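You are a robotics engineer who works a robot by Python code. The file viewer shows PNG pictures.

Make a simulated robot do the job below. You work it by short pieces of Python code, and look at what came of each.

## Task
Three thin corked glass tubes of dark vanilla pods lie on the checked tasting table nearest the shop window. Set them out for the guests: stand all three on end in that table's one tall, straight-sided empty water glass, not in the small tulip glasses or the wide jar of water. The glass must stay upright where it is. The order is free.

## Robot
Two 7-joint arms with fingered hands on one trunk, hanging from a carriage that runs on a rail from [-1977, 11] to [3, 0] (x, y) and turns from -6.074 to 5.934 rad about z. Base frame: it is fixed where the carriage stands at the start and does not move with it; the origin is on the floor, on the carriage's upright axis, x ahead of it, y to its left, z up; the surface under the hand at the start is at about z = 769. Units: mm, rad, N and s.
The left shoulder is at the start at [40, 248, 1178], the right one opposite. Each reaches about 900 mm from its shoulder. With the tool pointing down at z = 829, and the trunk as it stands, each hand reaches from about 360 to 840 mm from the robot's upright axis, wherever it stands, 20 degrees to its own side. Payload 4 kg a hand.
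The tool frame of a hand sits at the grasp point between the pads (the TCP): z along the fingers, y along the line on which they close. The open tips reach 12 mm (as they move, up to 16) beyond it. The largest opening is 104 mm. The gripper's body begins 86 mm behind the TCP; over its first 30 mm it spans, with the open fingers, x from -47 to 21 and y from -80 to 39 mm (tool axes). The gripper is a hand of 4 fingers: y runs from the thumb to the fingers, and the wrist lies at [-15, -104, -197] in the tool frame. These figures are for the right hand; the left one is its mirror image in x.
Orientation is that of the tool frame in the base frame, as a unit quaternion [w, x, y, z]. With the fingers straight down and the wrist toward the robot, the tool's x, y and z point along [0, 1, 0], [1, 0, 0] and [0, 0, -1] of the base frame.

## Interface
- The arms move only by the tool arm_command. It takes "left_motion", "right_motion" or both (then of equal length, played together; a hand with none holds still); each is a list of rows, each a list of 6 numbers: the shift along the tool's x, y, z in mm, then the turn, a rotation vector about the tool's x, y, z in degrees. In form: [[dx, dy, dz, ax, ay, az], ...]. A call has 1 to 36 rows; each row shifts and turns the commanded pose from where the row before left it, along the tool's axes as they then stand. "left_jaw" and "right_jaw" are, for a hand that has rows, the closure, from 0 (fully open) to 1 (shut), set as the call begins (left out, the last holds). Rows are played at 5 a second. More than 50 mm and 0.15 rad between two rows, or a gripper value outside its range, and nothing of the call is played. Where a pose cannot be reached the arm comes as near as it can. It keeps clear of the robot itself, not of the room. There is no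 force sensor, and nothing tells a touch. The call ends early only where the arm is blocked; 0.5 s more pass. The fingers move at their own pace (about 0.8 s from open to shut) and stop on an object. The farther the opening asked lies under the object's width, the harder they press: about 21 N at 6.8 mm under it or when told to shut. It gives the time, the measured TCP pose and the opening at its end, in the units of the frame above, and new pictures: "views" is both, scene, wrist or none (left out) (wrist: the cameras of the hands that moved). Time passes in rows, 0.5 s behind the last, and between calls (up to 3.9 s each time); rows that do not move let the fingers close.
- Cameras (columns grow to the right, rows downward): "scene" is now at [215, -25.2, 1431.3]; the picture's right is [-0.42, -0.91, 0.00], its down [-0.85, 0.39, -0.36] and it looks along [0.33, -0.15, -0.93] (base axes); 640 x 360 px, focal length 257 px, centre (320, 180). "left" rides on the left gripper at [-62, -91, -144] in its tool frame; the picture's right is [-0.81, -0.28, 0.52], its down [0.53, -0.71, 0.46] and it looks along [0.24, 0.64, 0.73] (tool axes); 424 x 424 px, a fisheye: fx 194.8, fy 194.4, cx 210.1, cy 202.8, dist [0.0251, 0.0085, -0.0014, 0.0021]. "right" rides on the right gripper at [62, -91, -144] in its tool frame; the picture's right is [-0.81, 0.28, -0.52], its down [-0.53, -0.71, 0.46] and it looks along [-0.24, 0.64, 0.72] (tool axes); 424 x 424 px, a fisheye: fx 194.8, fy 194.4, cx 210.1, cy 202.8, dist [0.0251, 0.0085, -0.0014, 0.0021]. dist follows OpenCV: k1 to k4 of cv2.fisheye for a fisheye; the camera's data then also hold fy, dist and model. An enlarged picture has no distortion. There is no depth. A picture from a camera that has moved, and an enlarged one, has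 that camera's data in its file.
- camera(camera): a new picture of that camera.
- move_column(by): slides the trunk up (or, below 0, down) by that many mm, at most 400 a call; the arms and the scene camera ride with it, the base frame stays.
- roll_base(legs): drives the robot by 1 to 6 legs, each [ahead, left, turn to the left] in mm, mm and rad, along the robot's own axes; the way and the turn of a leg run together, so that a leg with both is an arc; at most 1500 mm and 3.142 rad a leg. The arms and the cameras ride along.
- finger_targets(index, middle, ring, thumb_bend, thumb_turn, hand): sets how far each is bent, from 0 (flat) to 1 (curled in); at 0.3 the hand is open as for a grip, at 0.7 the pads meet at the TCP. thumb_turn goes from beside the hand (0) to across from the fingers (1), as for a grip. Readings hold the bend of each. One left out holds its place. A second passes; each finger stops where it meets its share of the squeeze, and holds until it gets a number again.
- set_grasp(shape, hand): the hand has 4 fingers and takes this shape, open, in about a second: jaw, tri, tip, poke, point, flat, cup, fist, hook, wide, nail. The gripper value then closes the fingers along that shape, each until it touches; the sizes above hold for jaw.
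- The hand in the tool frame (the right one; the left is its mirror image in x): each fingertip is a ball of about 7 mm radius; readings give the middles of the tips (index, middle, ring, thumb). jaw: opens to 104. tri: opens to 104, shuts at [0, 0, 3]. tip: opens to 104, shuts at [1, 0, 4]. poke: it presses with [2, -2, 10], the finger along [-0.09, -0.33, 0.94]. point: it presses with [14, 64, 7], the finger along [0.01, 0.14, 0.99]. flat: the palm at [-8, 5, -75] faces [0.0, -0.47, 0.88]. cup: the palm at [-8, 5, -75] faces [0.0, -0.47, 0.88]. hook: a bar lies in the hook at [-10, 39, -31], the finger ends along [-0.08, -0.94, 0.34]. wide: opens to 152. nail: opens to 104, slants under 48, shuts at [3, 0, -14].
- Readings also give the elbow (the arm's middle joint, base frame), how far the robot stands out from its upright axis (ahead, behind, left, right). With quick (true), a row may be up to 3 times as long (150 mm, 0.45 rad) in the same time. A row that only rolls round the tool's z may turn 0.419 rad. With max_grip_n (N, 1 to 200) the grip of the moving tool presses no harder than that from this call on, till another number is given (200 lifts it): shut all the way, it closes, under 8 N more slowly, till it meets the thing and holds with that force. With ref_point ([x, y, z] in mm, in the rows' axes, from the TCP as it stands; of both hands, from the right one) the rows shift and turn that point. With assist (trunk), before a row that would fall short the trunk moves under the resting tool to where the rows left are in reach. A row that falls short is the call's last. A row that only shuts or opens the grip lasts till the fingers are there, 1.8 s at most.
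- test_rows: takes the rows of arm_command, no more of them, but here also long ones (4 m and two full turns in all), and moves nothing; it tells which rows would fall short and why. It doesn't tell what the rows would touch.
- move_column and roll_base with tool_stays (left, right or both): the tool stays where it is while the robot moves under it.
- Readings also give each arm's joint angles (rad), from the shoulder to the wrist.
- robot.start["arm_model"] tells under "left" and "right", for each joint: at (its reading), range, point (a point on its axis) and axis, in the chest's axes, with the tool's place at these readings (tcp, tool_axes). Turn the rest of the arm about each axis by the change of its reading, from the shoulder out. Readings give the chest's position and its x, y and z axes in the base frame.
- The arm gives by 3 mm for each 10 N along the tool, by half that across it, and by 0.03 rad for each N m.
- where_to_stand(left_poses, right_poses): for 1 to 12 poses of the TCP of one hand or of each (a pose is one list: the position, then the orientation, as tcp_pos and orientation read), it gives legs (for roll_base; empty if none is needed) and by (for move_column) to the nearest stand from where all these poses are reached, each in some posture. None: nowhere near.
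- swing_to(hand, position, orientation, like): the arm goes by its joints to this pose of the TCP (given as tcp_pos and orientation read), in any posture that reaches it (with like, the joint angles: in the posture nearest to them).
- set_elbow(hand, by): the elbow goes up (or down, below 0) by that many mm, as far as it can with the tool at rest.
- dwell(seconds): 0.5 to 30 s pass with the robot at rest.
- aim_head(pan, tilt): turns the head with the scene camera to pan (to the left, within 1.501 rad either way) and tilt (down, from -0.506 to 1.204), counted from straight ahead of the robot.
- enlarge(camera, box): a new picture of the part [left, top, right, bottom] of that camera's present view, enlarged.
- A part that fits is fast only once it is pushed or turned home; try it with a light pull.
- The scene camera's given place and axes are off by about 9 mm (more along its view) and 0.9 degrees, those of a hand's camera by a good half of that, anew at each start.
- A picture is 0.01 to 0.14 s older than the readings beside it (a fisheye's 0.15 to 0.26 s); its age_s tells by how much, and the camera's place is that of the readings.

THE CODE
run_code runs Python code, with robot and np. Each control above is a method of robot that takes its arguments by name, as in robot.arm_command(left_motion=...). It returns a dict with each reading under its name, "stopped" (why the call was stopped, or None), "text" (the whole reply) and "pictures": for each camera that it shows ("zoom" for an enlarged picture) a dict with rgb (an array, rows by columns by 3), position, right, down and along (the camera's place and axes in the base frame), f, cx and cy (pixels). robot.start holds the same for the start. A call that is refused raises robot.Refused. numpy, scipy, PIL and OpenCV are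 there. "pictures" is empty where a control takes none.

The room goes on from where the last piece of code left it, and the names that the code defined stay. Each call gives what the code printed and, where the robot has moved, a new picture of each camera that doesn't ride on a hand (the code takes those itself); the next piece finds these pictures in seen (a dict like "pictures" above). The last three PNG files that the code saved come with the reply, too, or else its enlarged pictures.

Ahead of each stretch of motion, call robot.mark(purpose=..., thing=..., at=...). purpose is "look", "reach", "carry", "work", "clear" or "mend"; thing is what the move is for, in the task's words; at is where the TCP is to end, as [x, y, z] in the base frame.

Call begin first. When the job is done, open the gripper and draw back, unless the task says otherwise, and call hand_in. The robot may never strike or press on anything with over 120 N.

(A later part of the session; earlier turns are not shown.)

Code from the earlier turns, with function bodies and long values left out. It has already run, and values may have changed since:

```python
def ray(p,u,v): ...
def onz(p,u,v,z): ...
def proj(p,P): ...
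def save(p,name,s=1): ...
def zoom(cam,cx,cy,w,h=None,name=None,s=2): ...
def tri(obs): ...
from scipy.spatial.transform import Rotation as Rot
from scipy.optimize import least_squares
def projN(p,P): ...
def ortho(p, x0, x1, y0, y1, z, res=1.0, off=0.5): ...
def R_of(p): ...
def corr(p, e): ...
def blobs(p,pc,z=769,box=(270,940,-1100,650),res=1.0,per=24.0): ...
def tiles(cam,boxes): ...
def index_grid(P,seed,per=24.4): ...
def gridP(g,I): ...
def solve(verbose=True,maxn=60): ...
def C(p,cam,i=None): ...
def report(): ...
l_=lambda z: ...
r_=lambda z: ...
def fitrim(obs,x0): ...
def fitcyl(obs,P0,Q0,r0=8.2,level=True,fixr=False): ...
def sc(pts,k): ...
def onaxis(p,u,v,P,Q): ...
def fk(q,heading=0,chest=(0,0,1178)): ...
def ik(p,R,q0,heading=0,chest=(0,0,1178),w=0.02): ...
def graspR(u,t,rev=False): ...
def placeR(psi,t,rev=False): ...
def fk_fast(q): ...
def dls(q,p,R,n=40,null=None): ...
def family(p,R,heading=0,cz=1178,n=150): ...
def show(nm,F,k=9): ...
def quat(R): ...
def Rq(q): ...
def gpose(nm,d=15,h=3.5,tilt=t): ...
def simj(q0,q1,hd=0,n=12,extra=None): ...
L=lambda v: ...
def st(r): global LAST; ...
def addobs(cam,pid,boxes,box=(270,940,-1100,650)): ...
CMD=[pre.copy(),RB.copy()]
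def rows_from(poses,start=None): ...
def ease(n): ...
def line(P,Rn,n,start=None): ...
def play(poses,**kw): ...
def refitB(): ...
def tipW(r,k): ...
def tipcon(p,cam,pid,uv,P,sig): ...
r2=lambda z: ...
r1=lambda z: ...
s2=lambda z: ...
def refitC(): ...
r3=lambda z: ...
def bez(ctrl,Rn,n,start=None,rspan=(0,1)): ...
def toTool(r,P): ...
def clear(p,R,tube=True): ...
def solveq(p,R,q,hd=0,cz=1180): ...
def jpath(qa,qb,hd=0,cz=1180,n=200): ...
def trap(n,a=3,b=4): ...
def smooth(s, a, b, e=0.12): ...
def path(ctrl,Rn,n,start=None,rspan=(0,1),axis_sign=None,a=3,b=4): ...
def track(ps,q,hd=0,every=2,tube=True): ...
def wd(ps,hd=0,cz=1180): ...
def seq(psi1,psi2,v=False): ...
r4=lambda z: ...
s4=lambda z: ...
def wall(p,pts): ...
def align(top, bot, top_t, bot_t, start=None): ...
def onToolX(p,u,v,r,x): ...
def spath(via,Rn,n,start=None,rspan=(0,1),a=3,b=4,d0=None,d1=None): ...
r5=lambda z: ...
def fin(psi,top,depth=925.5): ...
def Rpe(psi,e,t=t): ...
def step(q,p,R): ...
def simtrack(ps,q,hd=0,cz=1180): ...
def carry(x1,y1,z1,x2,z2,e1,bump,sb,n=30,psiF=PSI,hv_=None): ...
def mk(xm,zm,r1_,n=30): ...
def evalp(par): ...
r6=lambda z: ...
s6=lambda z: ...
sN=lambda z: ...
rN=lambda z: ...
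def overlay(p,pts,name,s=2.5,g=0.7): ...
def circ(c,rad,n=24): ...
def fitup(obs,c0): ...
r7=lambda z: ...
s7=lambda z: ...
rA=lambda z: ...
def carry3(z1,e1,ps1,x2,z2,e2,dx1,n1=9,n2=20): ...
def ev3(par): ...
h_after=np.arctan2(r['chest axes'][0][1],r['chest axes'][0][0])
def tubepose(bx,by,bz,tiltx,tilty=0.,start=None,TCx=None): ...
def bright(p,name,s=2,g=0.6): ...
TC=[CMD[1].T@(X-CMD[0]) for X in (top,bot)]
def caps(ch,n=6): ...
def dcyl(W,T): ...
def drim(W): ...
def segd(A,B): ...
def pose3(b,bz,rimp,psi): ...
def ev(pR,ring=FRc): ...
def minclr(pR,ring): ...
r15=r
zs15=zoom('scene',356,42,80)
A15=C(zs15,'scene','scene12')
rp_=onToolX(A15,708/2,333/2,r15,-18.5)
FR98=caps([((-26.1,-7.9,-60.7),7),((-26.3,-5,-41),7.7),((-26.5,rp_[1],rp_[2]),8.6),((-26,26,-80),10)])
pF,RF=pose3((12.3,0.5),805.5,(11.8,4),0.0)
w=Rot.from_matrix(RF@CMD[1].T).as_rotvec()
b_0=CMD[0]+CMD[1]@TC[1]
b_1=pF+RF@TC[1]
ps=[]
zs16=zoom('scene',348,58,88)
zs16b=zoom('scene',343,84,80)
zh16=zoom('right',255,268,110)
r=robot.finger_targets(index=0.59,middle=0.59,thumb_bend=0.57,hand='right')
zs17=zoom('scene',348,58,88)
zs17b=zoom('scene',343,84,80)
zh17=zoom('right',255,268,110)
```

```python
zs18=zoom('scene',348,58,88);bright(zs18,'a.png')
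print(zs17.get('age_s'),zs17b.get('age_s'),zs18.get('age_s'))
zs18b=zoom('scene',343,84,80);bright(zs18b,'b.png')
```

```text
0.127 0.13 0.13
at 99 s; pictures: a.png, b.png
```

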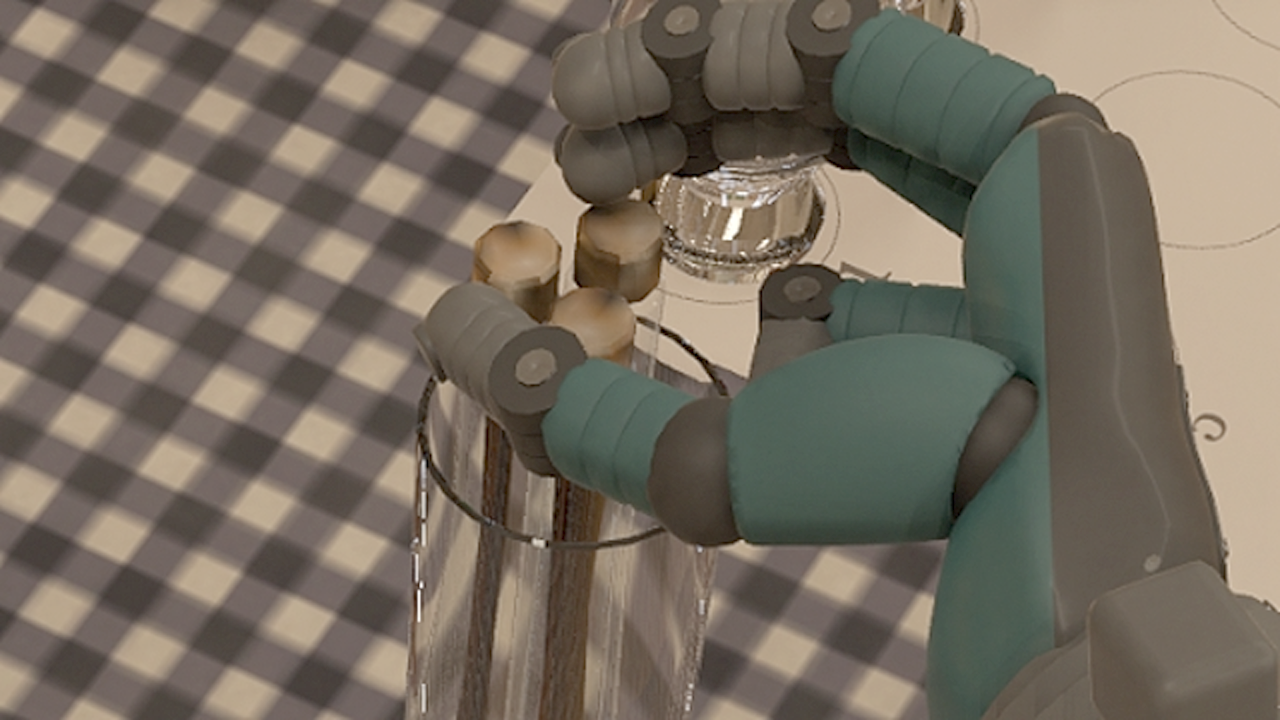

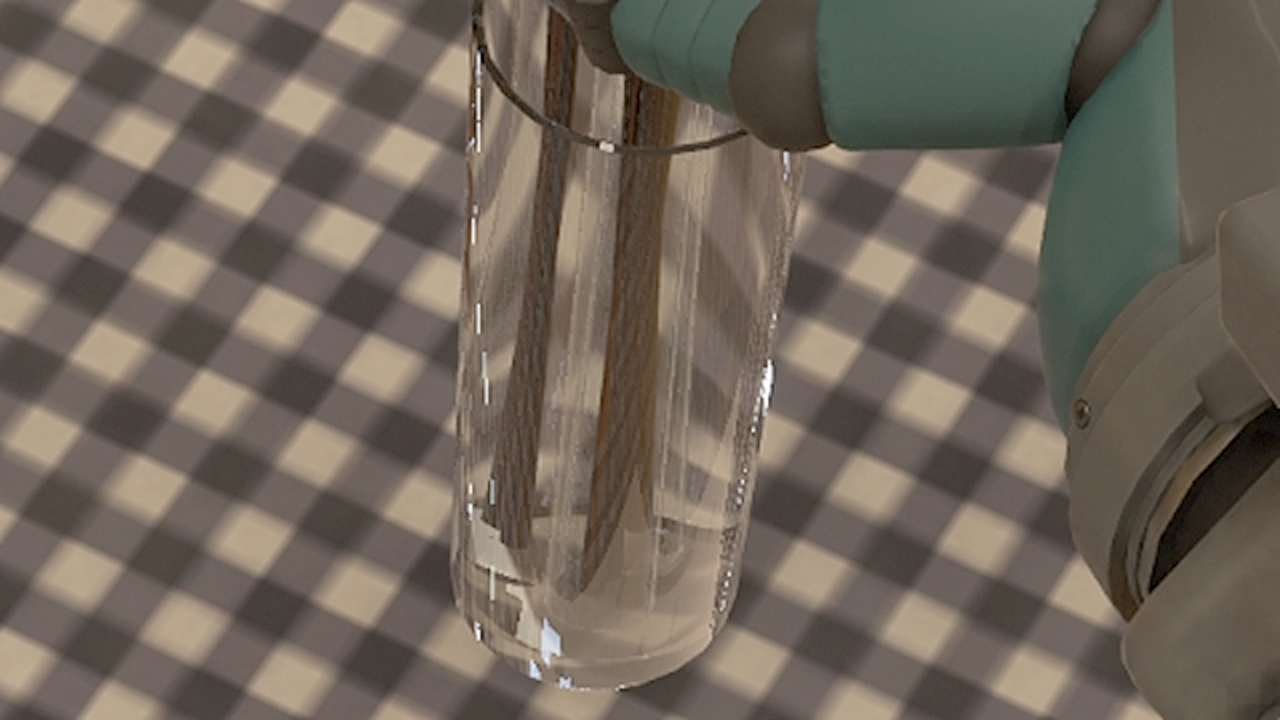

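```python
p0_=CMD[0].copy();R0_=CMD[1].copy()
end=np.array([255.,-635,1080])
robot.mark(purpose='clear',thing='three vanilla tubes in the tall glass',at=L(end))
up=[(p0_+np.array([-dx,0,dz]),R0_) for dx,dz in [(0,5),(0.5,15),(2,28),(5,40),(8,48)]]
back=path([up[-1][0]+[-25,0,45],end],R0_,8,start=up[-1],a=2,b=3)
print(robot.test_rows(right_motion=rows_from(up+back))['text'])
Q_,E,M,EL,dq=simtrack(up+back,np.array(LAST['right_joint angles']),h_after,1179.4);print(M.round(2),EL[-1].round())
assert M.min()>0.1
r=play(up)
r=play(back,right_jaw=0.0)
zf1=zoom('scene',345,78,112,name='f1.png')
wf=robot.camera(camera='right')['pictures']['right'];save(wf,'h.png',2)
```

```text
every row is in reach
right fingertips at the last pose, as now bent (base frame): [[260.0, -655.0, 1088.0], [258.0, -656.0, 1072.0], [190.0, -627.0, 1064.0], [257.0, -610.0, 1075.0]]
[0.72 0.7  0.67 0.64 0.62 0.6  0.55 0.49 0.43 0.37 0.34 0.31 0.3 ] [-274. -444. 1002.]
stopped None | t 100.5 | tcp [372.6, -628.5, 1001.7] [0.041, 0.761, 0.032, 0.647] w 32.8
  q [0.183, 0.637, -0.218, 1.894, -0.204, -0.565, 2.238] elbow [-153.0, -429.2, 922.8] chest [-0.4, 0.4, 1179.4] base [1.2, -1.9, -0.61]
  tips [[5.9, 22.8, 2.8], [-11.5, 20.5, 4.2], [-25.3, -10.1, -61.5], [-2.3, -26.5, 1.7]] bend [0.59, 0.59, 1.0, 0.55, 1.0]
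  meas-cmd [0.7 0.4 0.4] [-0.13  0.25 -0.24]
stopped None | t 102.5 | tcp [256.1, -635.5, 1080.6] [0.042, 0.761, 0.033, 0.647] w 103.4
  q [-0.215, 0.977, 0.195, 2.211, 0.073, -0.6, 2.32] elbow [-272.0, -445.3, 1000.7] chest [-0.4, 0.3, 1179.5] base [1.2, -1.9, -0.61]
  tips [[9.9, 57.5, 3.6], [-9.2, 58.9, 4.2], [-25.0, -7.4, -55.9], [-0.2, -58.6, 1.4]] bend [0.3, 0.3, 0.95, 0.3, 0.97]
  meas-cmd [ 1.1 -0.5  0.6] [-0.29  0.25 -0.23]
at 102 s; pictures: scene, f1.png, h.png
```

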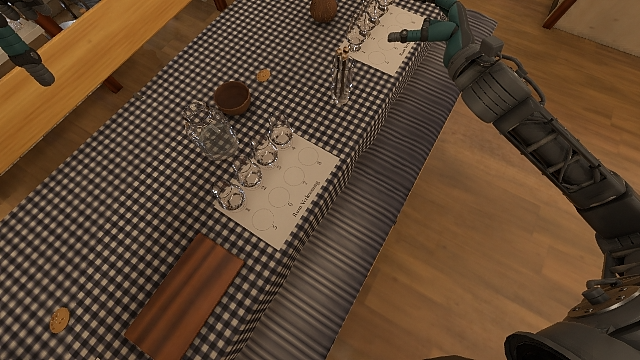

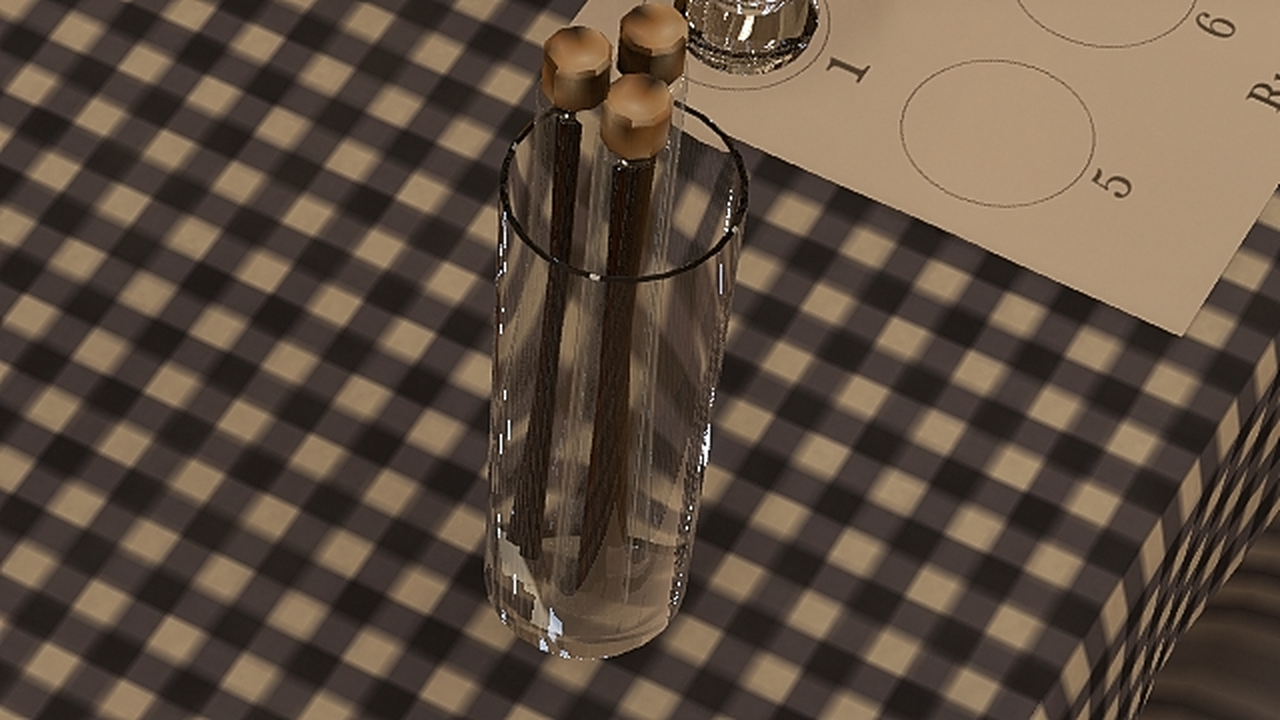

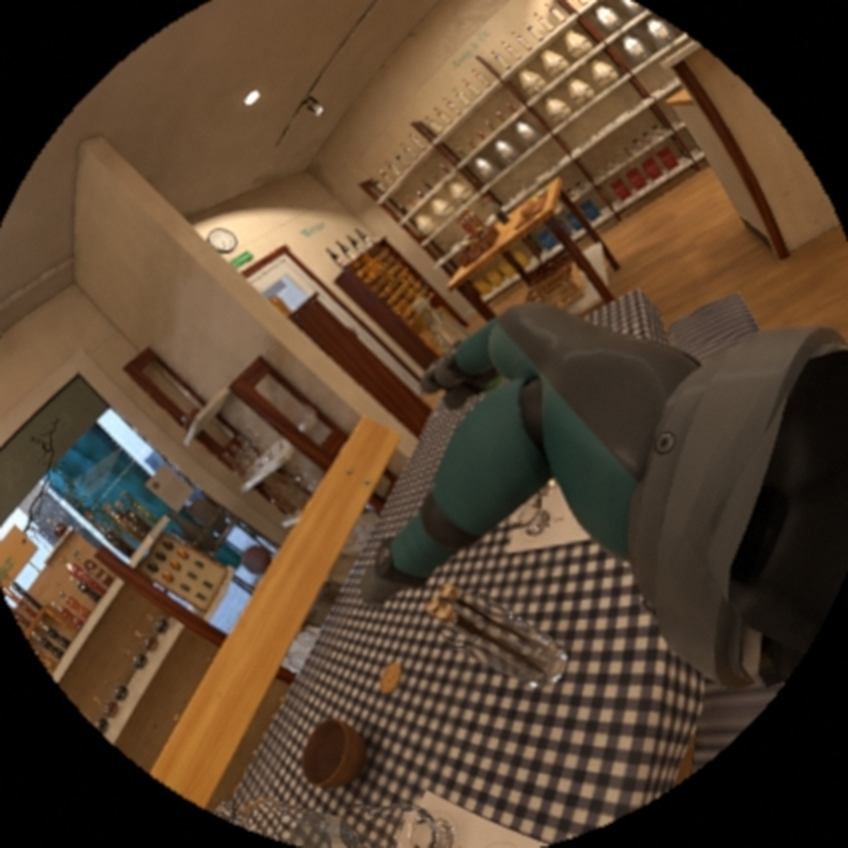

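```python
zf2=zoom('right',248,318,86);bright(zf2,'c.png',2.5,0.75)
F1=C(zf1,'scene','scene12')
X=np.array([onz(F1,u/2,v/2,905.8)[:2] for u,v in [(503,187),(514,143),(532,122),(700,116),(732,147),(746,190),(735,232),(695,266),(630,280),(594,277),(545,258),(515,227)]])
s=least_squares(lambda x:np.linalg.norm(X-x[:2],axis=1)-x[2],[372,-632,28]);print('rim',s.x.round(1),np.abs(s.fun).max().round(2))
for u,v in [(577,52),(638,100),(653,29)]:print((onz(F1,u/2,v/2,938)-[s.x[0],s.x[1],0]).round(1))
```

```text
rim [ 373.3 -633.3   28.3] 0.44
[ 14.1   1.2 938. ]
[ -4.3   6.9 938. ]
[  2.6 -13.1 938. ]
at 102 s; pictures: c.png
```

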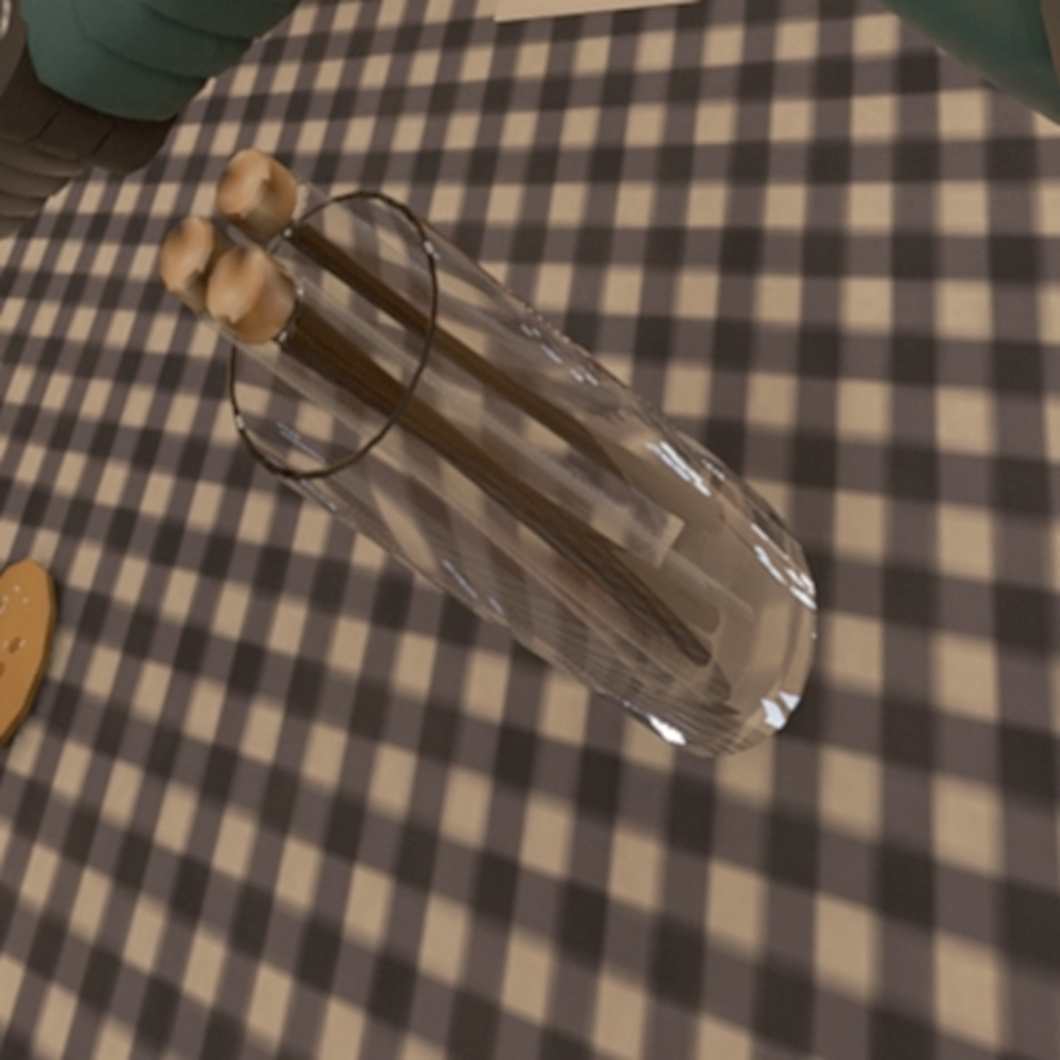

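```python
F2=C(zf2,'right')
for nm,s_,h_ in [('T3',(577,52),(187,251)),('T2',(638,100),(238,283)),('T1',(653,29),(246,181))]:
    print(nm,tri([(F1,s_[0]/2,s_[1]/2),(F2,h_[0]/2.5,h_[1]/2.5)]))
```

```text
T3 (array([ 387.2, -631.4,  939.7]), [0.8, 0.8])
T2 (array([ 368.8, -625.4,  939.9]), [0.7, 0.7])
T1 (array([ 376. , -646.3,  939.2]), [0.8, 0.8])
at 102 s; pictures: none, as the robot has not moved
```

Request:
hand_in()

```text
Handed in.
```

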